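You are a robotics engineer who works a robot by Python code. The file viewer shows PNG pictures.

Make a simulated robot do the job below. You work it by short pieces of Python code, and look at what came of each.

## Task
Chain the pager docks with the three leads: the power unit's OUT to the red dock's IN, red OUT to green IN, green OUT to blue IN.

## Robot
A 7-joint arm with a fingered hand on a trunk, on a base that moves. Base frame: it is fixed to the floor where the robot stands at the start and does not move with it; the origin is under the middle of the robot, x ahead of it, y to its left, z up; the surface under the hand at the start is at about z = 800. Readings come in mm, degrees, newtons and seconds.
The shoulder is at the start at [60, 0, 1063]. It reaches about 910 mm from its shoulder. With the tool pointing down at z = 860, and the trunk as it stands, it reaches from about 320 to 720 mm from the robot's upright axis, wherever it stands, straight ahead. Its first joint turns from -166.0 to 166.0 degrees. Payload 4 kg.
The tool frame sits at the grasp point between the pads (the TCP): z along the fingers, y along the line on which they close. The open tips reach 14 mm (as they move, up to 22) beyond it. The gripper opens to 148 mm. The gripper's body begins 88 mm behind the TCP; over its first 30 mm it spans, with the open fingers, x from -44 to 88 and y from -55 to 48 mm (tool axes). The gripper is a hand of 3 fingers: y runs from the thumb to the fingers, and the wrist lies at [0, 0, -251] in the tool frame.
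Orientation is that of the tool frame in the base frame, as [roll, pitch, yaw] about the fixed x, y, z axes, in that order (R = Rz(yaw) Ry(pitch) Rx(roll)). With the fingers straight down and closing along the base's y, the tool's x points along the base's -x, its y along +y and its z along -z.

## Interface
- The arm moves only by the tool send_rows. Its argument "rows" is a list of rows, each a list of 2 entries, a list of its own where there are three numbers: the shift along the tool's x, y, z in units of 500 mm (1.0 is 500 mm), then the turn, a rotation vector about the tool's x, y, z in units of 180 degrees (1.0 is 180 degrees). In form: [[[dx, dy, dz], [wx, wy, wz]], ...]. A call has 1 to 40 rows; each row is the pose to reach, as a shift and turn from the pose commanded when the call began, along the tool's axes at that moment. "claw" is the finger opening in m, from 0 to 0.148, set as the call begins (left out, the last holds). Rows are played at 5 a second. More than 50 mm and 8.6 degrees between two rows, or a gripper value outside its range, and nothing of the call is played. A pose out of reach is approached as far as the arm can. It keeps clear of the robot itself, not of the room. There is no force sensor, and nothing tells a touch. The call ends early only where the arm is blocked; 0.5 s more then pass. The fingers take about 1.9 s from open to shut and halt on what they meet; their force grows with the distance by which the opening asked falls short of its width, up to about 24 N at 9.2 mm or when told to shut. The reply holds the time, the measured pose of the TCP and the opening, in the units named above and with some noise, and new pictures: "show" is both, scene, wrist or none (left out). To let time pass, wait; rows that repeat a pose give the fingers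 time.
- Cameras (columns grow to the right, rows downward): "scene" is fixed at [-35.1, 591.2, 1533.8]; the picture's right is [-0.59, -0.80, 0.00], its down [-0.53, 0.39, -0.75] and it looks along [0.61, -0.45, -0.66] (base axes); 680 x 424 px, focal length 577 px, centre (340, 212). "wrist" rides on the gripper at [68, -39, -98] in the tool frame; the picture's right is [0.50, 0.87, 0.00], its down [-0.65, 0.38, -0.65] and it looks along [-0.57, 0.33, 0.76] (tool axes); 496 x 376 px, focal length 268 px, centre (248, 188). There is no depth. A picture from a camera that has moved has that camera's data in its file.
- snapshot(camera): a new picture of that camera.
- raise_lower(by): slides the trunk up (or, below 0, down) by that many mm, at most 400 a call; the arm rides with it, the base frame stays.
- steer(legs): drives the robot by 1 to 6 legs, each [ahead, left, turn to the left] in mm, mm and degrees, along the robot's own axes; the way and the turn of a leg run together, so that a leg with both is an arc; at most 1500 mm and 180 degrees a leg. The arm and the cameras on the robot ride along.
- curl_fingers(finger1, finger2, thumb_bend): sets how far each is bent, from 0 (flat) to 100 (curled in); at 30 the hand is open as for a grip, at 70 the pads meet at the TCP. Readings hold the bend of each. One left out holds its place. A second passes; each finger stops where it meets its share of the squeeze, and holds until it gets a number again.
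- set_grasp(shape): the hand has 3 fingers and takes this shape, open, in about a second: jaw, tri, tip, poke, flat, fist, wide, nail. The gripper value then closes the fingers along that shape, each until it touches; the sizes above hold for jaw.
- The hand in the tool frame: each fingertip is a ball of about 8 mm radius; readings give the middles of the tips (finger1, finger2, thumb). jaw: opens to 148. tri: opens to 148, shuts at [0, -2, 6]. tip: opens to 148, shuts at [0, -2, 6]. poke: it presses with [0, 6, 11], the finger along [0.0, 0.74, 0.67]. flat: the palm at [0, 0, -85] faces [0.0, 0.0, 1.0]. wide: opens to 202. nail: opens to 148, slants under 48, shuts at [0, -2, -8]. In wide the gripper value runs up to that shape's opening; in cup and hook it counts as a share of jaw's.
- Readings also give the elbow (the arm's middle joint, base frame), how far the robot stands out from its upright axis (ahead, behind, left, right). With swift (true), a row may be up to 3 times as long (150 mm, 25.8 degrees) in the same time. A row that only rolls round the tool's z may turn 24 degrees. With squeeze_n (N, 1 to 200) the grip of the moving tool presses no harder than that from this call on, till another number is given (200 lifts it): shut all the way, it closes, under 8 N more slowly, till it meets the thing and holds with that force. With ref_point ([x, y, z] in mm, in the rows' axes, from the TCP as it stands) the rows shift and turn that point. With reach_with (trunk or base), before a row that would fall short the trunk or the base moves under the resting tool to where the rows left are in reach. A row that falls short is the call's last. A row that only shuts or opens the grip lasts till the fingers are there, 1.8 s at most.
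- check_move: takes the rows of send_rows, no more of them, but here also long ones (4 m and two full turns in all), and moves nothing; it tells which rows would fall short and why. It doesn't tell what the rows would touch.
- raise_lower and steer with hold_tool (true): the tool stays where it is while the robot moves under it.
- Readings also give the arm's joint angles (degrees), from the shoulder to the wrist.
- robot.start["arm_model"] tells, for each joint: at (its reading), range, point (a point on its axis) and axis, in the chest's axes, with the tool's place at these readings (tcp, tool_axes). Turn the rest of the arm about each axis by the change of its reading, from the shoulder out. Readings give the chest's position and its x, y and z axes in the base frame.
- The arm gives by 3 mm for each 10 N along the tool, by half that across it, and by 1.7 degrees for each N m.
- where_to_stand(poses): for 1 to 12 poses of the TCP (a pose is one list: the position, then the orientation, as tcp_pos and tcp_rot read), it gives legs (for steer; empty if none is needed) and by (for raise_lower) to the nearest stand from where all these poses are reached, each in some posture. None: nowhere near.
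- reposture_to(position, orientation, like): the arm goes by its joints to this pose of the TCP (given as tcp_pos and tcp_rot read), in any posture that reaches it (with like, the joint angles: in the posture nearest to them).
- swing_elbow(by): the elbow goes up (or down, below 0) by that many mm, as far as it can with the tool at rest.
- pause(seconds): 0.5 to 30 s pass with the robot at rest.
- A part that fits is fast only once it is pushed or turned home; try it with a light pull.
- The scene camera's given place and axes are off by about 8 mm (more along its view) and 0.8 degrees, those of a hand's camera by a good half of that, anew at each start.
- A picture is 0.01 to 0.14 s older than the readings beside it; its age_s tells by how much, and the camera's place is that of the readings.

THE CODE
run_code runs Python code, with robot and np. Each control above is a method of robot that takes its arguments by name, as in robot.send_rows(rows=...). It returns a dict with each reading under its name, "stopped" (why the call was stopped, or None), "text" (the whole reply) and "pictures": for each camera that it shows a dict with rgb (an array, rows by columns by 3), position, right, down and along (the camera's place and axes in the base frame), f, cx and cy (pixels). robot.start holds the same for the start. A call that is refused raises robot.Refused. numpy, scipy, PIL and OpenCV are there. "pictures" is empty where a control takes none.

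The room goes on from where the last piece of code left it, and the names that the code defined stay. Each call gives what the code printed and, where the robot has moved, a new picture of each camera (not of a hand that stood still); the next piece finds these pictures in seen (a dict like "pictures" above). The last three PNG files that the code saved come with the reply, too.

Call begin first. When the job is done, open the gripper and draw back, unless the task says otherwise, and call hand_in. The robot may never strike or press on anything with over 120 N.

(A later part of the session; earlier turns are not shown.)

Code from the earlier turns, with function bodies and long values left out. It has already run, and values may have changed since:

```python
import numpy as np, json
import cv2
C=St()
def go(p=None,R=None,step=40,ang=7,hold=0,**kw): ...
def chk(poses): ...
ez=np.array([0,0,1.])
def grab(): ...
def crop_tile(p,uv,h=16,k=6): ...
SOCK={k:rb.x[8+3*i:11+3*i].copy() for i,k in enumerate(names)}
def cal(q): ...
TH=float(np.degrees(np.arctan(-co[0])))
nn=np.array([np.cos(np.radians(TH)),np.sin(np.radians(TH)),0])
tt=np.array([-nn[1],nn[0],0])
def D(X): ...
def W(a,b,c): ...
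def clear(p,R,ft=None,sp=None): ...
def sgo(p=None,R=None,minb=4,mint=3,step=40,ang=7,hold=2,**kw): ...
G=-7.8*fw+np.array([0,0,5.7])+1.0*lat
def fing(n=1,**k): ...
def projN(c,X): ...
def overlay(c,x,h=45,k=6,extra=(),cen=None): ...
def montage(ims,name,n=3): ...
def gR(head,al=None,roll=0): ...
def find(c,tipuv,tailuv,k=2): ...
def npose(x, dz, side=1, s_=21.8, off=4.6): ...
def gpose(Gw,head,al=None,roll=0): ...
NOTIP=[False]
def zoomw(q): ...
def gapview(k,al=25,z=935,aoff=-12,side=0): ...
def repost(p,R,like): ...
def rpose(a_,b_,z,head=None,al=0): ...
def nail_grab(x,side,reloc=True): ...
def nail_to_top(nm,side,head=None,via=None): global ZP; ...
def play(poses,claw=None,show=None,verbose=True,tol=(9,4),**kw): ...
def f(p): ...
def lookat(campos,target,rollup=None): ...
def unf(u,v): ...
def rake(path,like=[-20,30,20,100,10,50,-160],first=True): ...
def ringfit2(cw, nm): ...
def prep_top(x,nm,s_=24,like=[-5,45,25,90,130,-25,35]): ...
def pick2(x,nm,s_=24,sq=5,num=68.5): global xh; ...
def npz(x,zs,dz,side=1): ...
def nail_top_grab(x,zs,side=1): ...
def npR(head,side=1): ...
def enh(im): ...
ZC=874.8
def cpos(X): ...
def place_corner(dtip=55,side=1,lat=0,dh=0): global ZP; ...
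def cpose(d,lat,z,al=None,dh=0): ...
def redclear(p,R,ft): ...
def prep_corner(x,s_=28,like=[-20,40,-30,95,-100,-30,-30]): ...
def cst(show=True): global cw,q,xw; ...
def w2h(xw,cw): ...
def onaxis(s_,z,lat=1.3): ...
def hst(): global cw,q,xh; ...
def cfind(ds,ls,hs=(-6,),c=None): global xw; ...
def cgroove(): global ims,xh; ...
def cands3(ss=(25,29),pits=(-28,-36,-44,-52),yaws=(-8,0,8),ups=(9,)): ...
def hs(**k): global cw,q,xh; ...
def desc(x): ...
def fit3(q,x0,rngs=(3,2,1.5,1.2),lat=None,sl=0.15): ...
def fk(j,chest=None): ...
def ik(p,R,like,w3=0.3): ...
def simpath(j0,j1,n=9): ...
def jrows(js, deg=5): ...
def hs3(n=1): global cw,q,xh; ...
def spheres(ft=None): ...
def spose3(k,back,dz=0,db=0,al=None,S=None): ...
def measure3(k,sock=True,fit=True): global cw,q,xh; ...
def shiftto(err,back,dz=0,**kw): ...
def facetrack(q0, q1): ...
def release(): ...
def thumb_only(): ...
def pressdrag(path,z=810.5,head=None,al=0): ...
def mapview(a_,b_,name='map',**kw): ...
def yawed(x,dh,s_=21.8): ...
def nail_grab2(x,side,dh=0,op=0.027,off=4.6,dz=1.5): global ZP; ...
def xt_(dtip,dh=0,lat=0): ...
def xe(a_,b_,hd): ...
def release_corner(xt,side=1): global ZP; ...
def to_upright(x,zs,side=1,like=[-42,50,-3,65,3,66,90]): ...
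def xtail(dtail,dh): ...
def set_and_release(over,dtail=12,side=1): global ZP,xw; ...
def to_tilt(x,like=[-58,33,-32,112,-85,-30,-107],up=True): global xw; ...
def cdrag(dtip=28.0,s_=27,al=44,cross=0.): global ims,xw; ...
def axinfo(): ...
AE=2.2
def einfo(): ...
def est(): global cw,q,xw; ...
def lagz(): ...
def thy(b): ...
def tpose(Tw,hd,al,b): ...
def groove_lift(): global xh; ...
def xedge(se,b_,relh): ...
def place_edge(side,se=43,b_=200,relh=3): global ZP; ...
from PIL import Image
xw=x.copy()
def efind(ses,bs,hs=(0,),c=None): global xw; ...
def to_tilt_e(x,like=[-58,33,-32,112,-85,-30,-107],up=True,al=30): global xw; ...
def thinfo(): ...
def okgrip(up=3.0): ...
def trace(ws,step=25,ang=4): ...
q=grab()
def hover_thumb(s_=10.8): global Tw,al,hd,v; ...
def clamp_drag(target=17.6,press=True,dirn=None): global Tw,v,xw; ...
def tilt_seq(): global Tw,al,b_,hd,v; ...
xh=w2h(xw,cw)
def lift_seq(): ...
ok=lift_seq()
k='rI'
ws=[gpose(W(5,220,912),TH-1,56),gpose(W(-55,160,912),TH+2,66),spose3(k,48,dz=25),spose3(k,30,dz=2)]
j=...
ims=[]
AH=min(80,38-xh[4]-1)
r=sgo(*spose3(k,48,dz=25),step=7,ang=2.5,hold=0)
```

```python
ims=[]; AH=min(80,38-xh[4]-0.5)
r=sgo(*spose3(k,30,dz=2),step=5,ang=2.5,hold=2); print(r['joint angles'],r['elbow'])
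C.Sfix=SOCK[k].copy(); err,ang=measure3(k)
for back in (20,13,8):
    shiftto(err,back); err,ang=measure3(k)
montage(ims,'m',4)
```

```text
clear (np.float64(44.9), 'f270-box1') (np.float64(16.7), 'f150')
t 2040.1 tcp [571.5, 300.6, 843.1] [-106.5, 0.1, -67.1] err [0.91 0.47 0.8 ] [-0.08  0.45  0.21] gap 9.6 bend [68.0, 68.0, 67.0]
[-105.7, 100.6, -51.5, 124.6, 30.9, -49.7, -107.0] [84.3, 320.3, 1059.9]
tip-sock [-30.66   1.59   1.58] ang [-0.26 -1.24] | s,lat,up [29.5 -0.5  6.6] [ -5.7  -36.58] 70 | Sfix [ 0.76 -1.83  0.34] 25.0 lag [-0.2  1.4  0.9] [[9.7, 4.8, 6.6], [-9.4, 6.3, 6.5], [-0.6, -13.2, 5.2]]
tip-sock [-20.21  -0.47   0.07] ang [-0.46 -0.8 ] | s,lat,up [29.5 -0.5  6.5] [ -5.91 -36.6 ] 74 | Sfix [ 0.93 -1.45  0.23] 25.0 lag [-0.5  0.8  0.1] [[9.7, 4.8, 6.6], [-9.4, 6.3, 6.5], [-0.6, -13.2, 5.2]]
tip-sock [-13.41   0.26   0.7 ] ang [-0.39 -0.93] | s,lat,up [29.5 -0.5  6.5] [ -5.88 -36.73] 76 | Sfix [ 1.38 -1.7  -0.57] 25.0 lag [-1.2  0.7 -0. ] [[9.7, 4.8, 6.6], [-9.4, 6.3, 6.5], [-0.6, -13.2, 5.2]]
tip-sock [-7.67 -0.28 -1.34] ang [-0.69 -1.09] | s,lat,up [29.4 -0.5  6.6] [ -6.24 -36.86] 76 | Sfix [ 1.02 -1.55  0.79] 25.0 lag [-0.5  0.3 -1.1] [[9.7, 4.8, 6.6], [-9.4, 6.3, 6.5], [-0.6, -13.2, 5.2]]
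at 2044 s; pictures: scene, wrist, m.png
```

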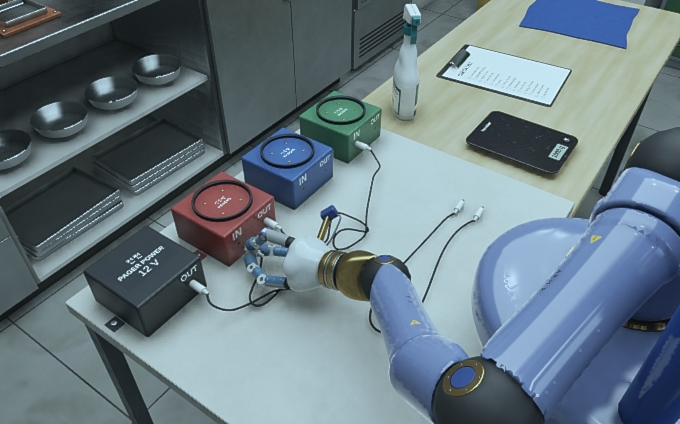

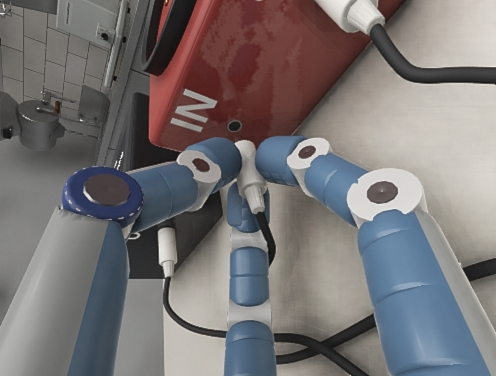

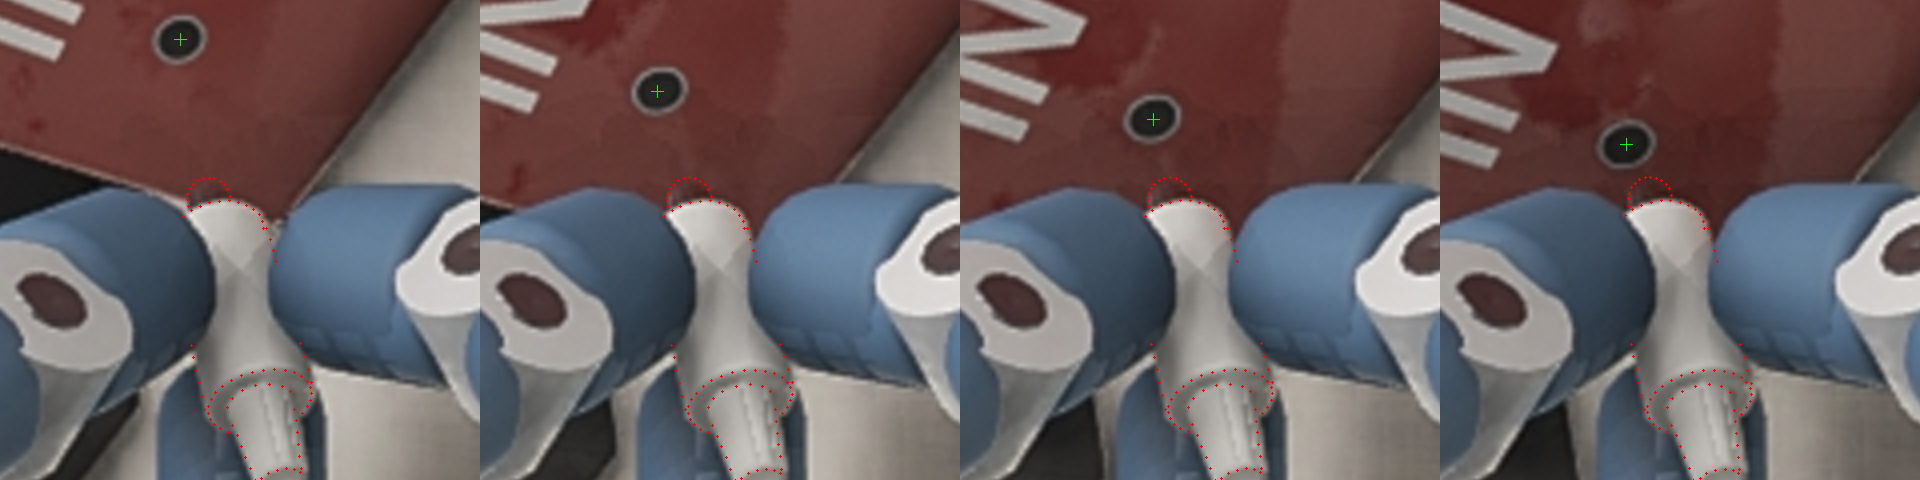

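```python
ims=[]; NOTIP[0]=True
shiftto(err*[1,.7,.6],6.5); err,ang=measure3(k)
shiftto(err*[1,.7,.6],2); err,ang=measure3(k,sock=False); qs=[q]
for i in range(3):
    go(C.p+nn*2,step=1,hold=2,verbose=False); err,ang=measure3(k,sock=False); print('   face',facetrack(qs[-1],q)); qs.append(q)
    if abs(ang).max()>7: break
montage(ims,'m',3)
```

```text
tip-sock [-6.5  -0.75  0.02] ang [-0.86 -1.41] | s,lat,up [29.4 -0.5  6.5] [ -6.45 -37.17] 70 | Sfix [ 1.02 -0.95  0.02] 25.0 lag [-0.4 -0.4 -0.4] [[9.7, 4.8, 6.6], [-9.4, 6.3, 6.5], [-0.6, -13.2, 5.2]]
tip-sock [-1.97 -0.15 -0.03] ang [-0.69 -1.45] | s,lat,up [29.4 -0.5  6.5] [ -6.26 -37.22] 71 | Sfix [ 1.02 -0.95  0.02] 0 lag [ 0.5  0.4 -0.5] [[9.7, 4.8, 6.6], [-9.4, 6.3, 6.5], [-0.6, -13.2, 5.2]]
tip-sock [ 0.01 -0.17  0.  ] ang [-0.69 -1.48] | s,lat,up [29.4 -0.5  6.6] [ -6.34 -37.21] 71 | Sfix [ 1.02 -0.95  0.02] 0 lag [-1.1 -0.8 -1.3] [[9.7, 4.8, 6.6], [-9.4, 6.3, 6.5], [-0.6, -13.2, 5.2]]
   face [ 1.51 -0.47 -0.31]
tip-sock [ 1.9  -0.65 -0.02] ang [-1.66 -1.44] | s,lat,up [29.3 -0.5  6.5] [ -7.49 -37.16] 65 | Sfix [ 1.02 -0.95  0.02] 0 lag [-1.3  0.1  0.5] [[9.7, 4.8, 6.6], [-9.4, 6.3, 6.5], [-0.6, -13.2, 5.2]]
   face [1.89 0.6  0.37]
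tip-sock [ 3.36 -0.7   0.25] ang [-1.48 -0.96] | s,lat,up [28.8 -0.7  6.5] [ -7.1  -36.64] 67 | Sfix [ 1.02 -0.95  0.02] 0 lag [-0.4  0.1 -0.8] [[9.7, 4.8, 6.6], [-9.4, 6.3, 6.5], [0.2, -12.1, 4.7]]
   face [ 1.6  -0.06 -0.19]
at 2050 s; pictures: scene, wrist, m.png
```

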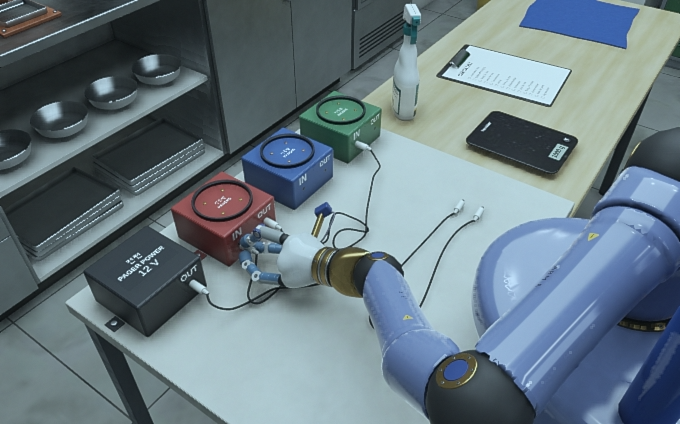

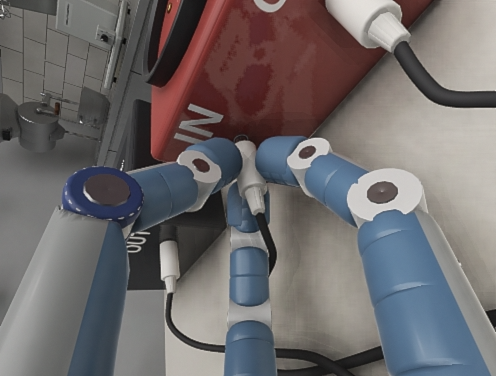

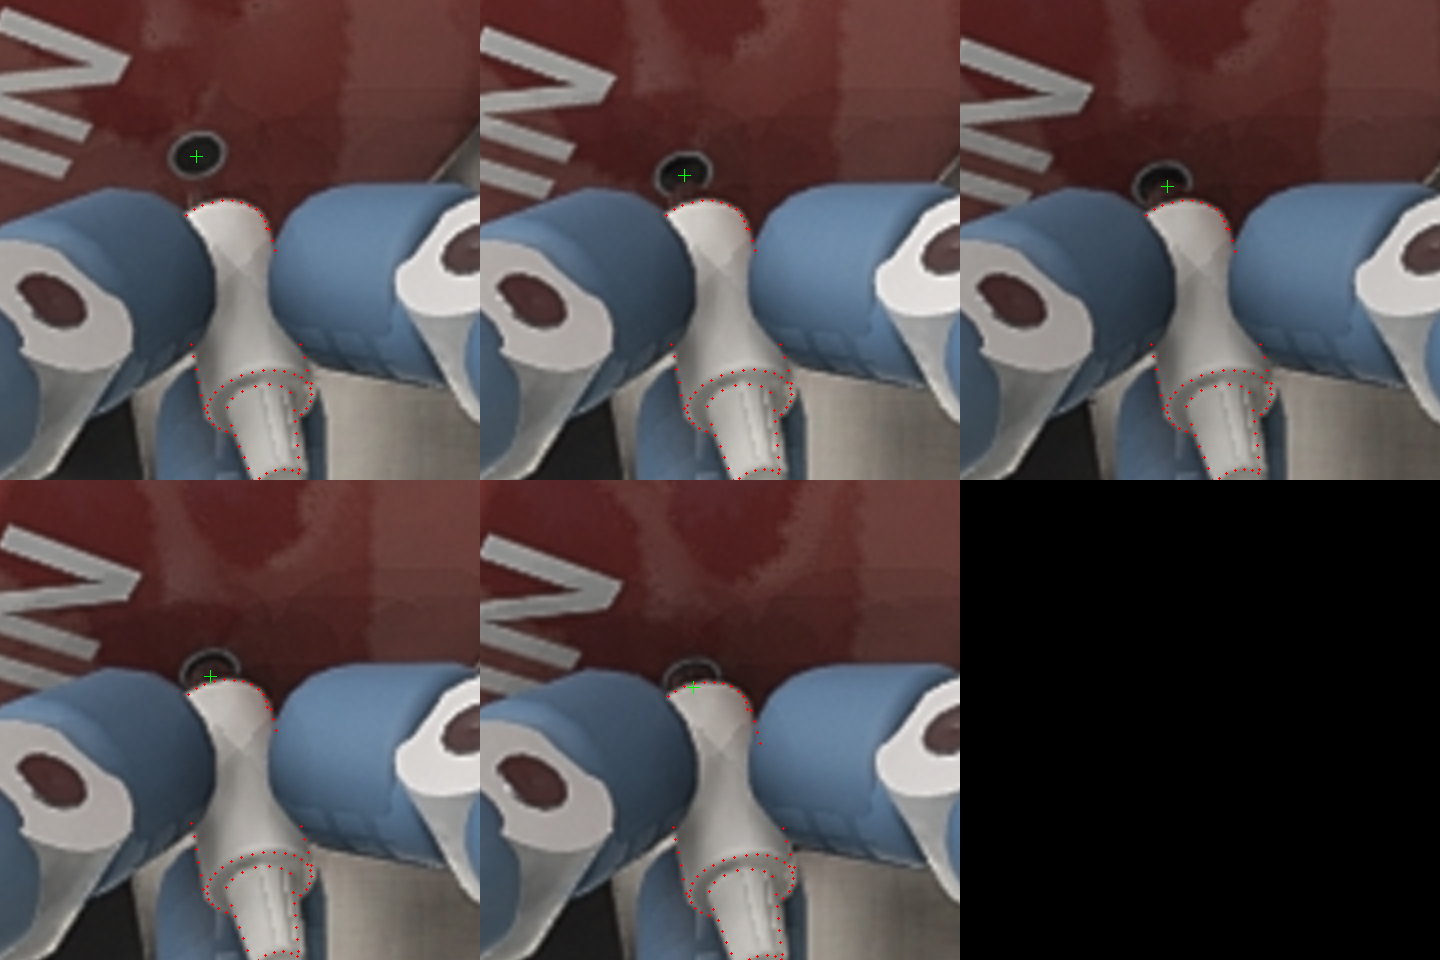

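```python
def push_seq(n,sq=None,lim=6):
    global err,ang
    if sq: go(claw=0,squeeze_n=sq,hold=3,verbose=False); err,ang=measure3(k,sock=False); qs.append(q)
    for i in range(n):
        # keep the hand behind the plug
        corr=tt*np.clip(np.radians(ang[0]+1)*30*.4,-.5,.5)+ez*np.clip(np.radians(ang[1])*30*.4,-.5,.5)
        go(C.p+nn*2+corr,step=1,hold=2,verbose=False); s0=desc(xh)[0]; err,ang=measure3(k,sock=False); f_=facetrack(qs[-1],q); print('   face',f_,'plug %.2f'%(f_[0]+desc(xh)[0]-s0)); qs.append(q)
        if abs(ang).max()>lim: print('TILT'); return False
    return True
ims=[]
if push_seq(2,13): push_seq(3,20)
montage(ims,'m',4)
```

```text
tip-sock [ 3.17 -0.75 -0.11] ang [-1.52 -1.72] | s,lat,up [28.6 -0.7  6.6] [ -7.24 -37.47] 68 | Sfix [ 1.02 -0.95  0.02] 0 lag [ 0.   0.1 -0.6] [[9.7, 4.8, 6.6], [-9.2, 5.2, 6.3], [0.2, -12.1, 4.7]]
tip-sock [ 5.23 -0.62 -0.66] ang [-1.59 -1.7 ] | s,lat,up [28.6 -0.4  6.4] [ -7.26 -37.42] 67 | Sfix [ 1.02 -0.95  0.02] 0 lag [-2.7  0.2 -0.1] [[9.7, 4.8, 6.6], [-10.3, 5.1, 4.3], [0.2, -12.1, 4.7]]
   face [ 0.64 -0.03  0.09] plug 0.70
tip-sock [ 7.1  -0.3  -1.45] ang [-0.72 -2.53] | s,lat,up [28.4 -0.4  6.3] [ -6.27 -38.23] 60 | Sfix [ 1.02 -0.95  0.02] 0 lag [-2.9  1.6  1.1] [[9.7, 4.8, 6.6], [-10.3, 5.1, 4.3], [0.1, -11.6, 4.6]]
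   face [ 1.07 -0.32  0.28] plug 0.86
tip-sock [ 7.17 -0.3  -1.81] ang [-1.16 -2.56] | s,lat,up [28.5 -0.2  6. ] [ -6.83 -38.3 ] 62 | Sfix [ 1.02 -0.95  0.02] 0 lag [-2.8  1.5  1.3] [[8.8, 5.6, 5.6], [-10.3, 5.1, 4.3], [0.1, -11.6, 4.6]]
tip-sock [ 8.85  0.06 -2.77] ang [-0.16 -3.1 ] | s,lat,up [28.1 -0.2  5.8] [ -5.86 -38.94] 61 | Sfix [ 1.02 -0.95  0.02] 0 lag [-3.5 -0.   2. ] [[8.8, 5.6, 5.6], [-10.3, 5.1, 4.3], [0.1, -11.6, 4.6]]
   face [ 1.13 -0.42  0.3 ] plug 0.76
tip-sock [10.73  0.03 -2.56] ang [-0.87 -1.59] | s,lat,up [28.1 -0.2  5.8] [ -6.41 -37.35] 58 | Sfix [ 1.02 -0.95  0.02] 0 lag [-4.3  0.8  1.2] [[8.8, 5.6, 5.6], [-10.3, 5.1, 4.3], [-0.2, -11.4, 3.2]]
   face [ 0.79  0.3  -0.47] plug 0.80
tip-sock [12.84 -0.22 -2.91] ang [-1.43 -1.56] | s,lat,up [28.3 -0.2  5.7] [ -7.12 -37.27] 60 | Sfix [ 1.02 -0.95  0.02] 0 lag [-4.   0.1  2.1] [[8.8, 5.6, 5.6], [-10.3, 5.1, 4.3], [-0.2, -11.4, 3.2]]
   face [ 2.87  0.09 -0.15] plug 3.00
at 2060 s; pictures: scene, wrist, m.png
```

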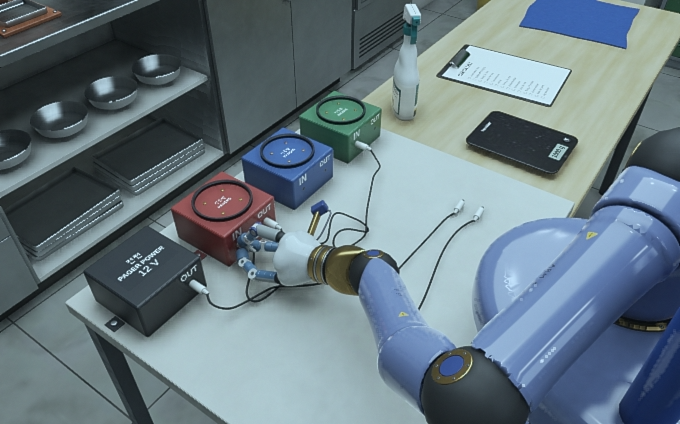

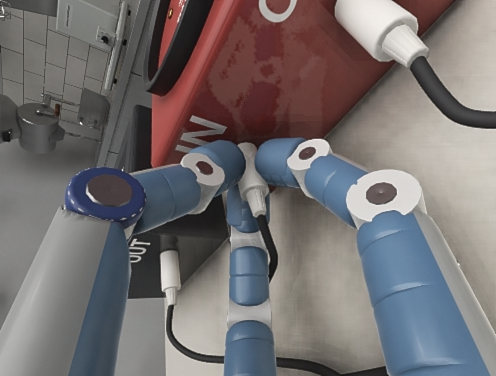

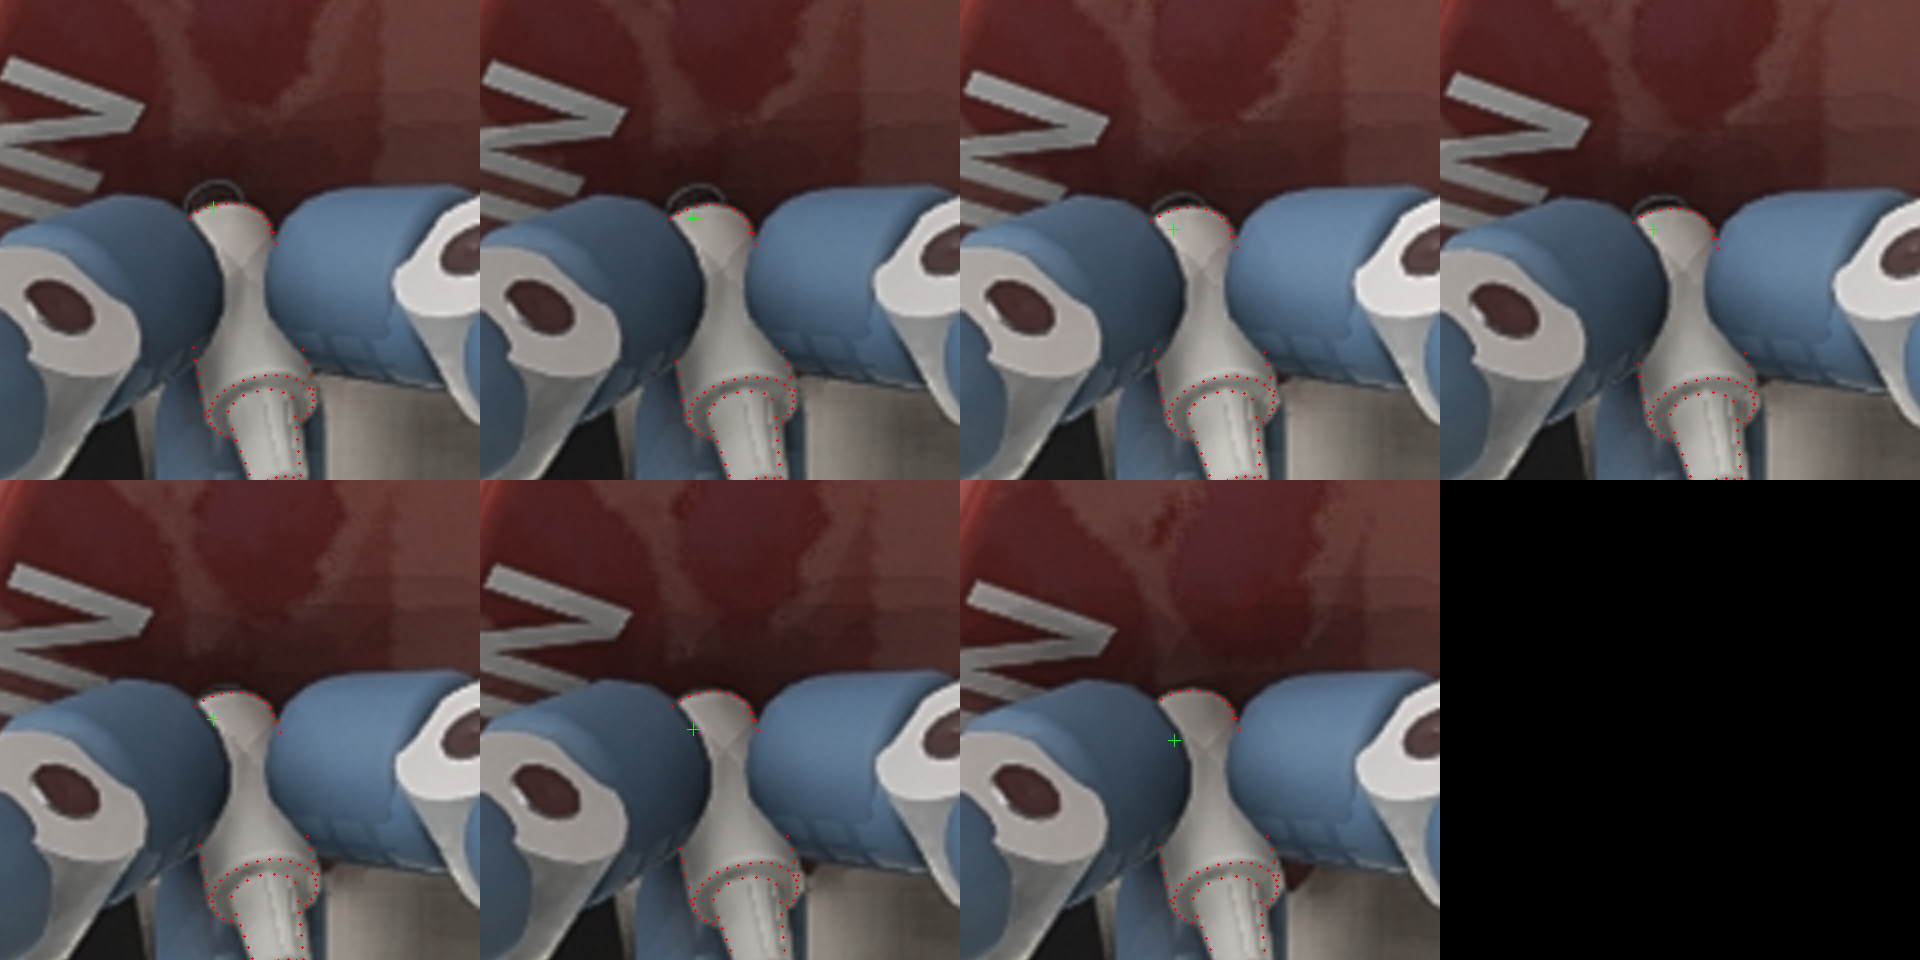

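```python
ims=[]; push_seq(3); montage(ims,'m',4)
```

```text
tip-sock [14.76 -0.46 -2.53] ang [-1.69  0.18] | s,lat,up [28.3 -0.2  5.6] [ -7.29 -35.61] 57 | Sfix [ 1.02 -0.95  0.02] 0 lag [-4.1  0.8  0.8] [[8.8, 5.6, 5.6], [-10.3, 5.1, 4.3], [-0.2, -11.4, 3.2]]
   face [ 0.47 -0.22 -0.32] plug 0.55
tip-sock [16.12 -0.62 -2.68] ang [-1.48  0.19] | s,lat,up [27.7 -0.2  5.4] [ -7.17 -35.63] 61 | Sfix [ 1.02 -0.95  0.02] 0 lag [-5.7  0.4  1. ] [[8.8, 5.6, 5.6], [-10.3, 5.1, 4.3], [0.2, -10.1, 4.1]]
   face [ 0.42 -0.15  0.23] plug -0.22
tip-sock [17.38 -0.54 -2.45] ang [-0.88  0.44] | s,lat,up [27.  -0.3  5.5] [ -6.44 -35.31] 56 | Sfix [ 1.02 -0.95  0.02] 0 lag [-7.8 -0.3  2.2] [[9.2, 6.8, 5.2], [-10.3, 5.1, 4.3], [0.2, -10.1, 4.1]]
   face [ 0.44 -0.11  0.21] plug -0.26
at 2064 s; pictures: scene, wrist, m.png
```

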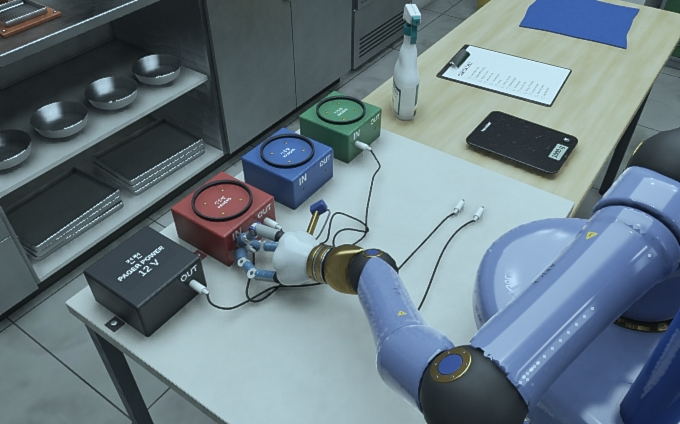

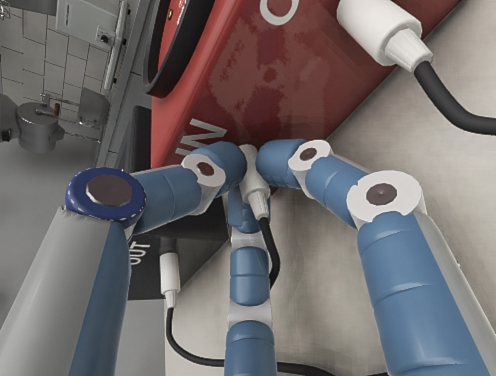

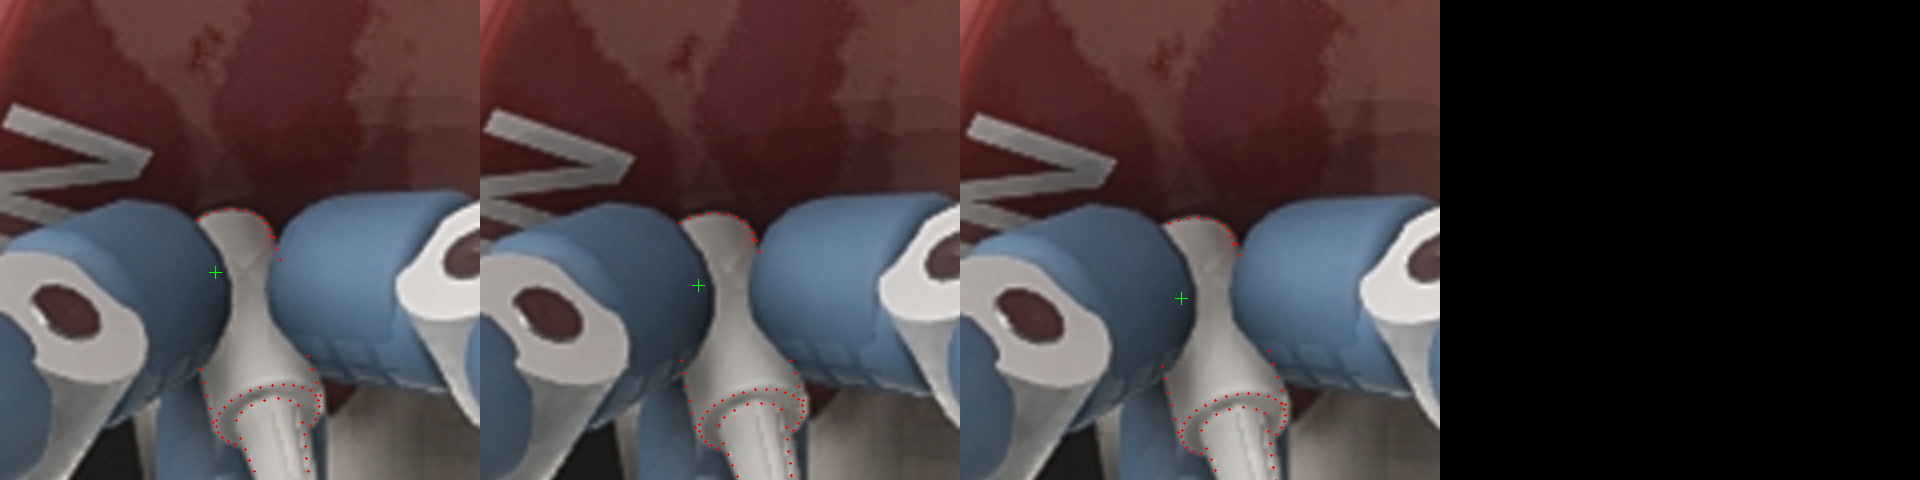

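```python
q1=release(); NOTIP[0]=False; ims=[cv2.resize(q1['rgb'][90:210,188:308],(480,480),interpolation=cv2.INTER_CUBIC)]
sgo(C.p+[0,0,75]-nn*10,step=20,hold=0,verbose=False)
p,R=gapview('rI',side=-50); j,e=ik(p+[0,0,50]-nn*30,R,[-30,40,0,100,0,35,-110]); print(j,e,C.last['joint angles'])
simpath(C.last['joint angles'],j,6); montage(ims,'m',1)
```

```text
t 2065.3 tcp [613.2, 314.0, 840.0] [-105.9, -0.1, -67.1] err [-0.53  0.5   1.56] [-0.03 -0.18  0.21] gap 10.4 bend [69.0, 69.0, 67.0]
[ -40.   29.    0.  106.  -24.   23. -139.] 0.0 [-108.5, 78.9, -63.8, 140.7, 12.0, -52.5, -109.4]
[-80. 104. 977.] 0 [ 0.88  0.38 -0.28] [  69.  328. 1192.]
[-91.  69. 873.] 22 [ 0.79  0.17 -0.59] [ 145.  325. 1243.]
[-109.   82.  820.] 39 [ 0.61  0.09 -0.79] [ 213.  297. 1292.]
[-106.  114.  828.] 48 [ 0.45  0.09 -0.89] [ 264.  250. 1339.]
[-77. 133. 889.] 51 [ 0.38  0.13 -0.92] [ 292.  189. 1382.]
[-37. 119. 990.] 49 [ 0.41  0.13 -0.9 ] [ 293.  127. 1420.]
at 2076 s; pictures: scene, wrist, m.png
```

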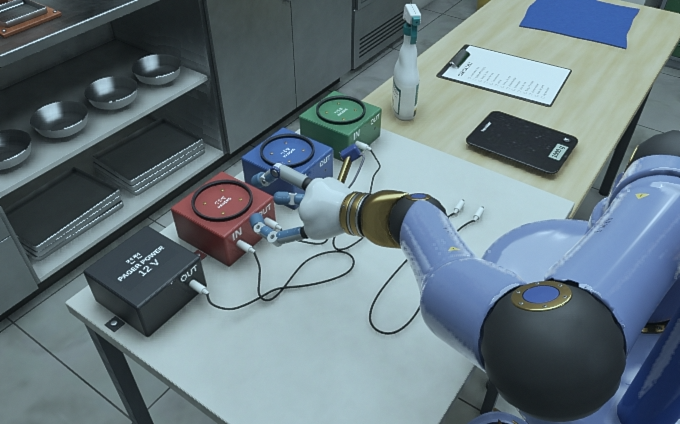

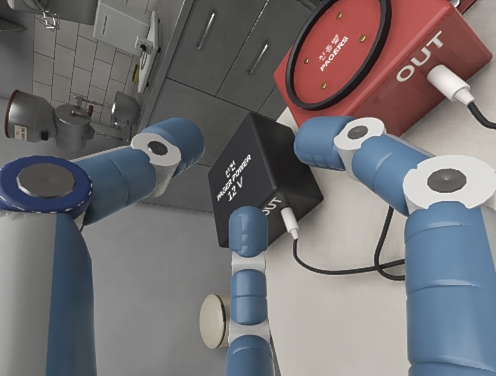

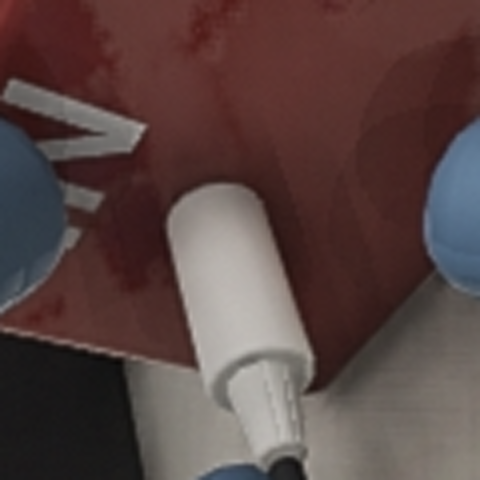

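```python
sgo(C.p+[0,0,25],step=20,hold=0,verbose=False)
repost(p+[0,0,65]-nn*30,R,[float(v) for v in j]); go(claw=0.11,hold=3,verbose=False)
r=sgo(p,R,step=15); q=grab(); c=cal(q)
im=crop_tile(c,np.round(projN(c,SOCK['rI']-nn*15)),50,7); Image.fromarray(im).save('m.png')
```

```text
t 2079.3 tcp [589.4, 322.9, 1000.9] [-155.0, -0.3, -71.3] err [0.9  0.02 0.9 ] [-0.28 -0.1   0.12] gap 45.2 bend [58.0, 58.0, 58.0]
[-38.8, 27.8, 1.7, 105.5, -23.6, 25.4, -139.3] [290.4, 118.2, 1423.3] None
clear (np.float64(39.1), 'f30-box1') (np.float64(107.1), 'f30')
t 2082.7 tcp [617.3, 332.2, 934.0] [-155.1, -0.2, -71.5] err [ 0.37 -0.24 -1.  ] [-0.22  0.03 -0.08] gap 108.6 bend [40.0, 40.0, 41.0]
at 2083 s; pictures: scene, wrist, m.png
```

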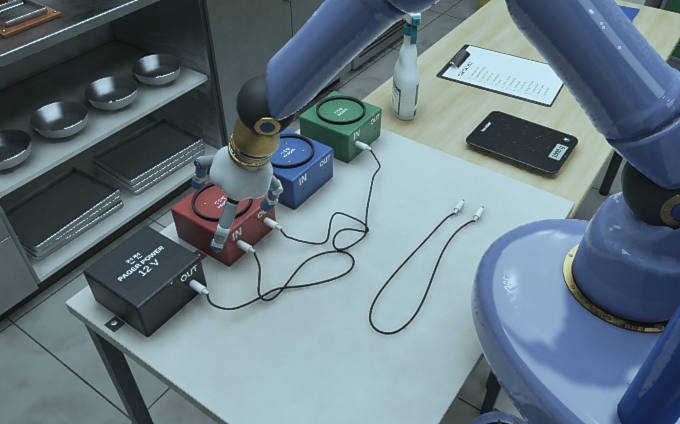

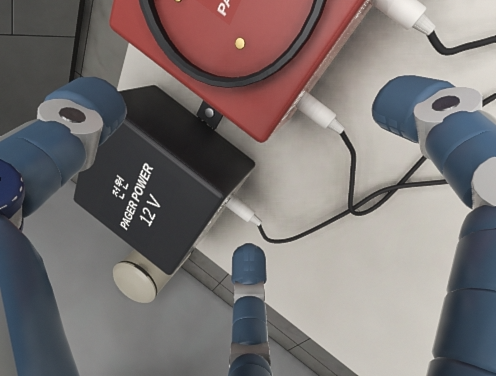

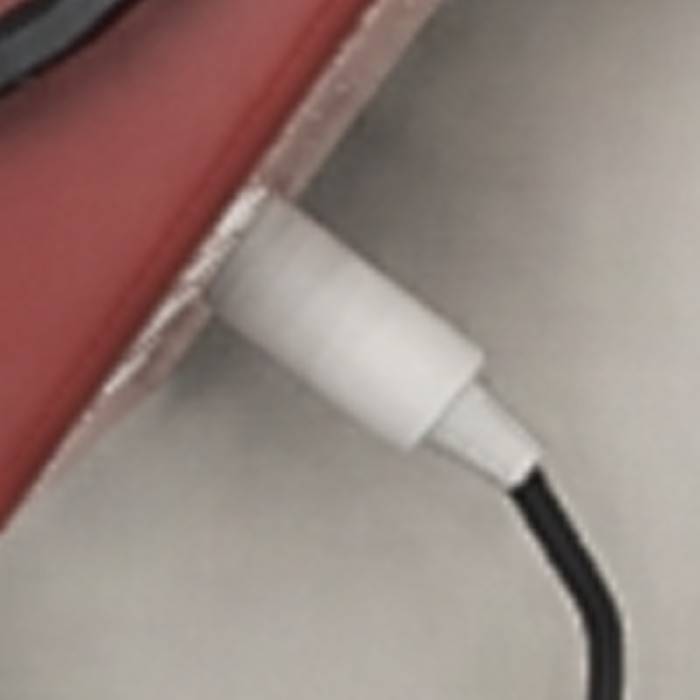

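```python
sgo(W(-110,80,985),gR(TH,10),step=20,hold=0,verbose=False)
robot.set_grasp(shape='nail'); go(claw=0.027,hold=3,verbose=False,squeeze_n=200)
xA=np.array([*W(-255,-262,806),TH-90,0]); print(xA)
for side in (1,-1):
    print(side,ik(*npose(xA,130,side),[10,10,0,130,0,45,0]),ik(*npose(xA,2,side),[10,10,0,130,0,45,0]))
print(C.last['joint angles'])
```

```text
[ 504.28 -106.9   806.    -71.42    0.  ]
1 (array([ 14.,  22.,  -0., 127.,   0.,  31., 147.]), 0.0) (array([ 14.,  43.,  -0., 125.,   2.,  12., 146.]), 0.0)
-1 (array([ 13.,  23.,   0., 125.,  -0.,  32., -32.]), 0.0) (array([ 14.,  44.,   0., 123.,  -0.,  13., -32.]), 0.0)
[-24.2, 25.0, 14.1, 110.2, -15.0, 36.7, -150.6]
at 2089 s; pictures: scene, wrist
```

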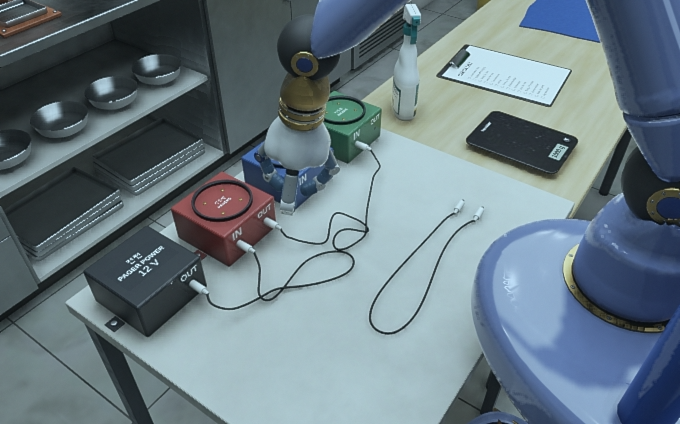

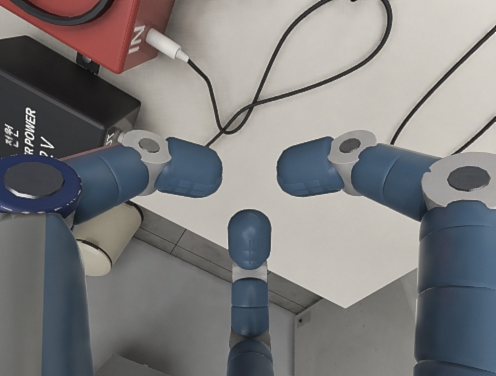

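```python
sgo(W(-200,-60,1000),gR(TH,0),step=30,hold=0,verbose=False)
repost(*npose(xA,180,1),[14,22,0,127,0,31,147]); sgo(*npose(xA,60,1),step=20,verbose=False)
q=grab(); c=cal(q); Image.fromarray(cv2.resize(q['rgb'],None,fx=2,fy=2,interpolation=cv2.INTER_CUBIC)).save('w.png')
```

```text
t 2095.7 tcp [492.9, -89.2, 980.2] [-179.8, -0.1, -71.5] err [-0.07 -1.5   0.2 ] [-0.03 -0.22 -0.08] gap 26.7 bend [68.0, 68.0, 56.0]
[7.8, 15.5, -7.1, 125.1, 3.0, 39.3, 144.4] [268.8, -23.1, 1456.7] None
at 2098 s; pictures: scene, wrist, w.png
```

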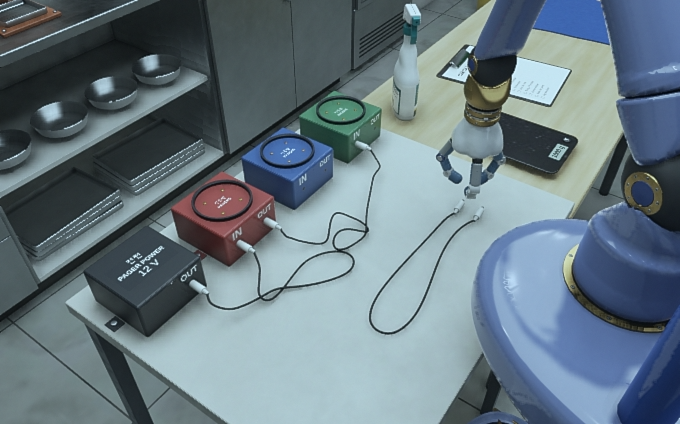

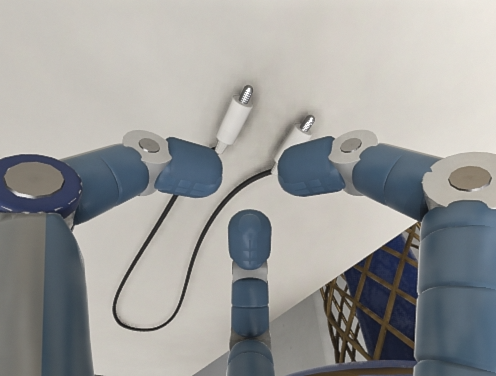

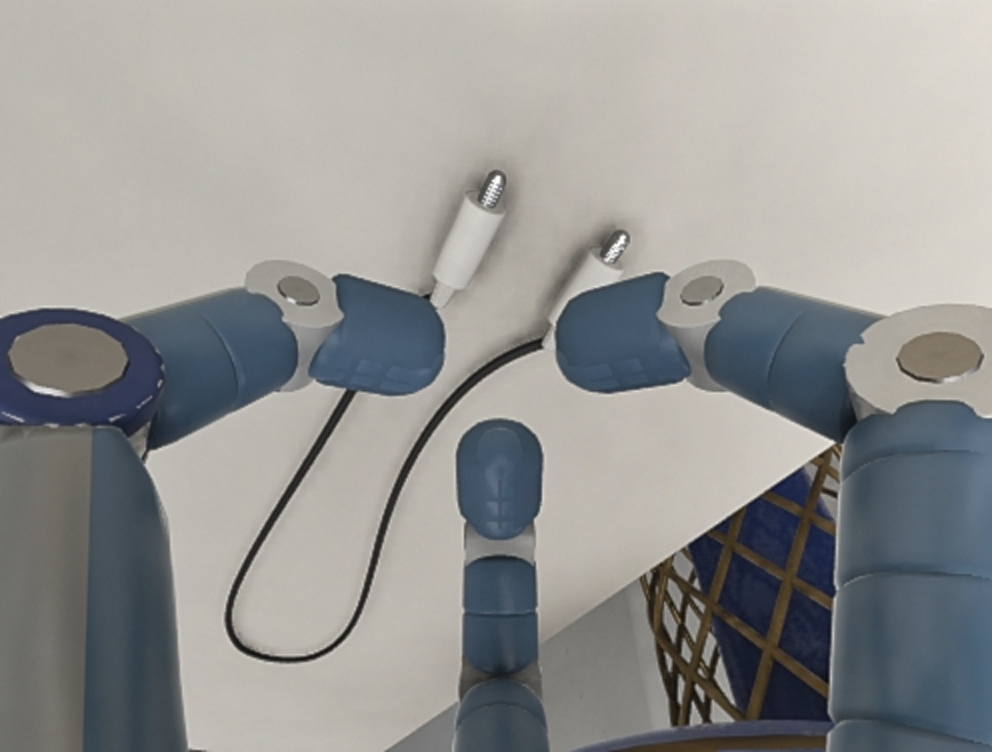

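```python
ZP=806.; x=find(c,(498,175),(438,300),k=2); im0=cv2.resize(overlay(c,x),(360,360))
ims,ok=nail_grab2(x,1); print(ok); montage([im0]+ims,'m',3)
```

```text
[ 508.59 -104.28  805.99  -67.04   -0.  ] [-250.08 -260.89  805.99] 0.62
plug [ 509.16 -105.1   806.    -66.65   -0.  ] {'rear': 0.42, 'front': 0.44, 'end': 0.63, 'side': 0.35, 'cone': 0.26, 'tip': 0.5, 'pin': 0.92}
clear (np.float64(185.7), 'cam-box3') (np.float64(-1.5), 'f30')
t 2103.9 tcp [495.4, -85.6, 802.3] [-179.9, -0.1, -67.0] err [-0.67  0.86  0.8 ] [-0.05 -0.13 -0.16] gap 26.7 bend [68.0, 68.0, 56.0]
[[13.1, 7.2, -7.8], [-11.7, 6.6, -9.1], [0.2, -16.5, -9.0]]
[[12.3, 6.8, -8.2], [-11.2, 5.7, -8.8], [0.2, -16.5, -9.0]] 14.4
True
at 2108 s; pictures: scene, wrist, m.png
```

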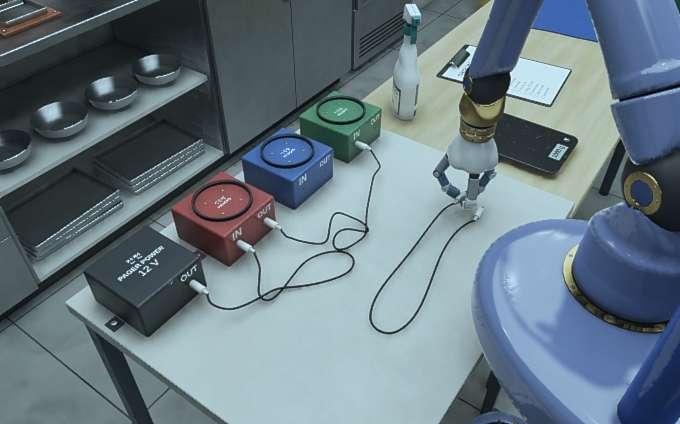

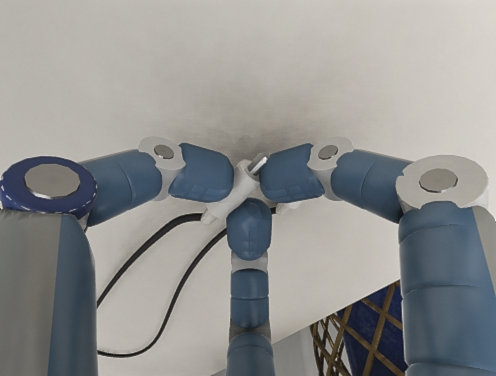

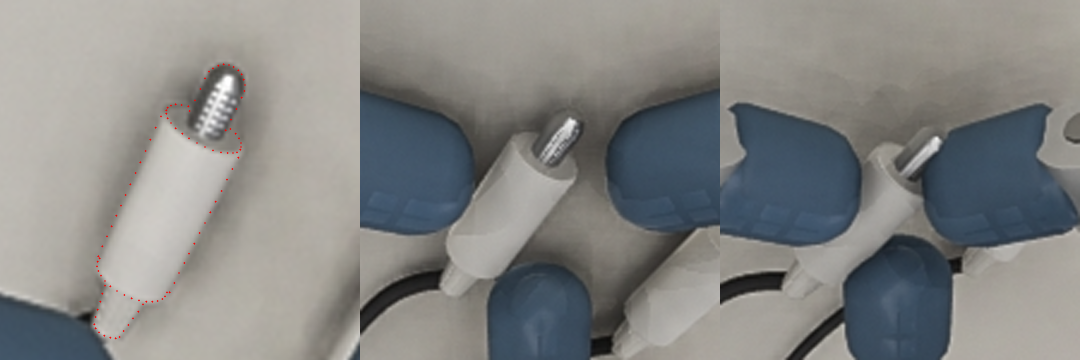

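```python
for a_,b_,z_,h_ in ((-200,-215,865,-72),(-120,-130,900,-52),(-70,0,918,-26),(-60,130,922,-5)):
    r=sgo(W(a_,b_,z_),npR(TH+h_,1),step=14,ang=4,hold=0,verbose=False,mint=0); print(r['finger_gap'],r['joint angles'])
    if r['finger_gap']<9: break
```

```text
14.4 [5.5, 35.9, -0.9, 118.7, 0.9, 25.4, 136.5]
14.4 [-4.4, 36.7, 4.4, 107.4, -4.5, 36.0, 135.2]
14.4 [-15.9, 40.5, 11.2, 96.3, -10.8, 44.3, 129.9]
14.2 [-27.9, 45.6, 15.1, 86.0, -14.4, 50.3, 124.3]
at 2117 s; pictures: scene, wrist
```

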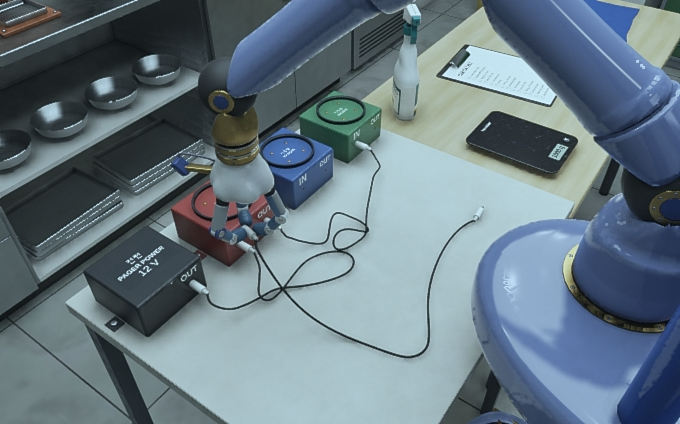

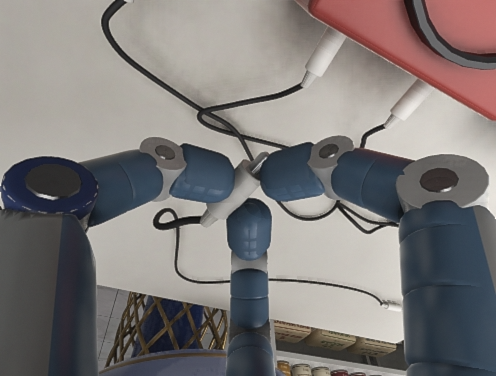

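```python
r=sgo(W(-25,205,918),npR(TH+0,1),step=12,ang=4,hold=0,verbose=False); print(r['finger_gap'])
r=sgo(*npz(xedge(58,226,-2),ZC,25,1),step=8,ang=4,hold=2); print(r['joint angles'],r['finger_gap'])
xt=xedge(44,226,-2); go(*npz(xt,ZC,8,1),step=5,verbose=False); go(*npz(xt,ZC,2,1),step=3,hold=1,verbose=False); ims=[zoomw(grab())]
go(claw=0.020,squeeze_n=200,hold=4,verbose=False); ims.append(zoomw(grab())); go(claw=0.024,hold=4,verbose=False); ims.append(zoomw(grab()))
go(claw=0.029,hold=4,verbose=False); ims.append(zoomw(grab()))
c=efind((40,44),(222,226,230),(-12,-3,6)); ims.append(cv2.resize(overlay(c,xw),(360,360))); montage(ims,'m',5)
```

```text
14.2
clear (np.float64(21.8), 'f150-box0') (np.float64(96.8), 'f150')
t 2120.9 tcp [629.1, 442.7, 901.0] [-179.9, -0.1, 16.7] err [ 0.5  -0.84  1.2 ] [ 0.12 -0.07  0.12] gap 14.1 bend [72.0, 73.0, 59.0]
[-38.4, 75.2, 16.1, 29.6, -16.0, 76.1, 119.7] 14.1
score 60 [ 42.4 225.3  -3.3]
at 2129 s; pictures: scene, wrist, m.png
```

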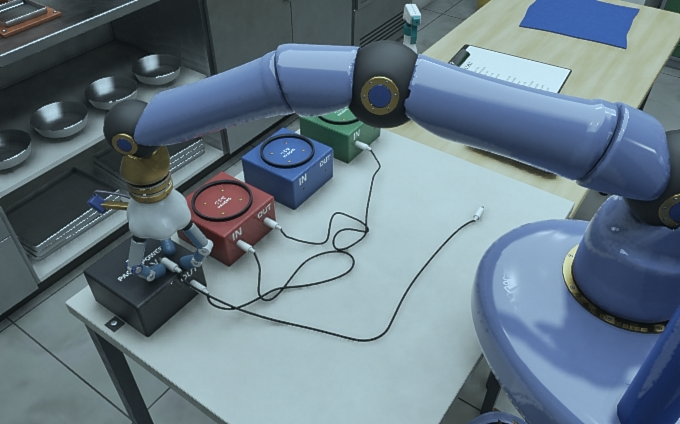

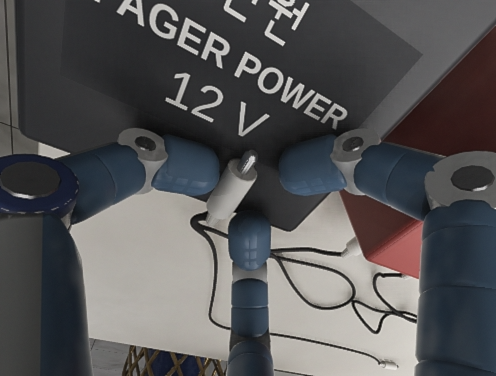

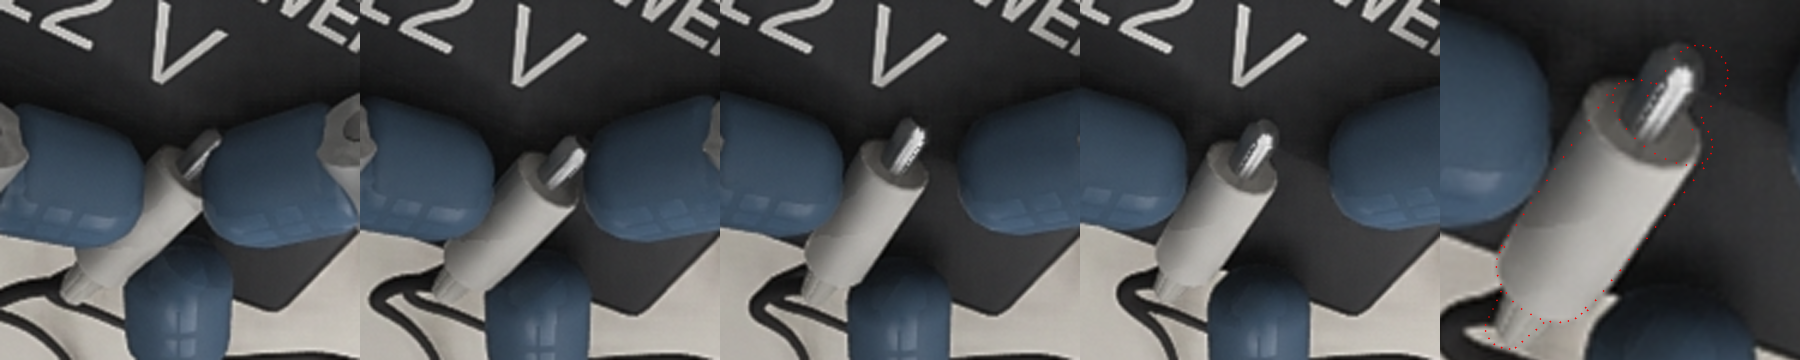

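```python
go(C.p+[0,0,8],step=3,hold=2,verbose=False); ims=[zoomw(grab())]
go(C.p+[0,0,14],step=5,hold=1,verbose=False)
c=efind((39,43),(223,227),(-3,4,10)); ims.append(cv2.resize(overlay(c,xw),(360,360))); montage(ims,'m',2)
```

```text
score 48 [ 41.  227.5   2.1]
at 2132 s; pictures: scene, wrist, m.png
```

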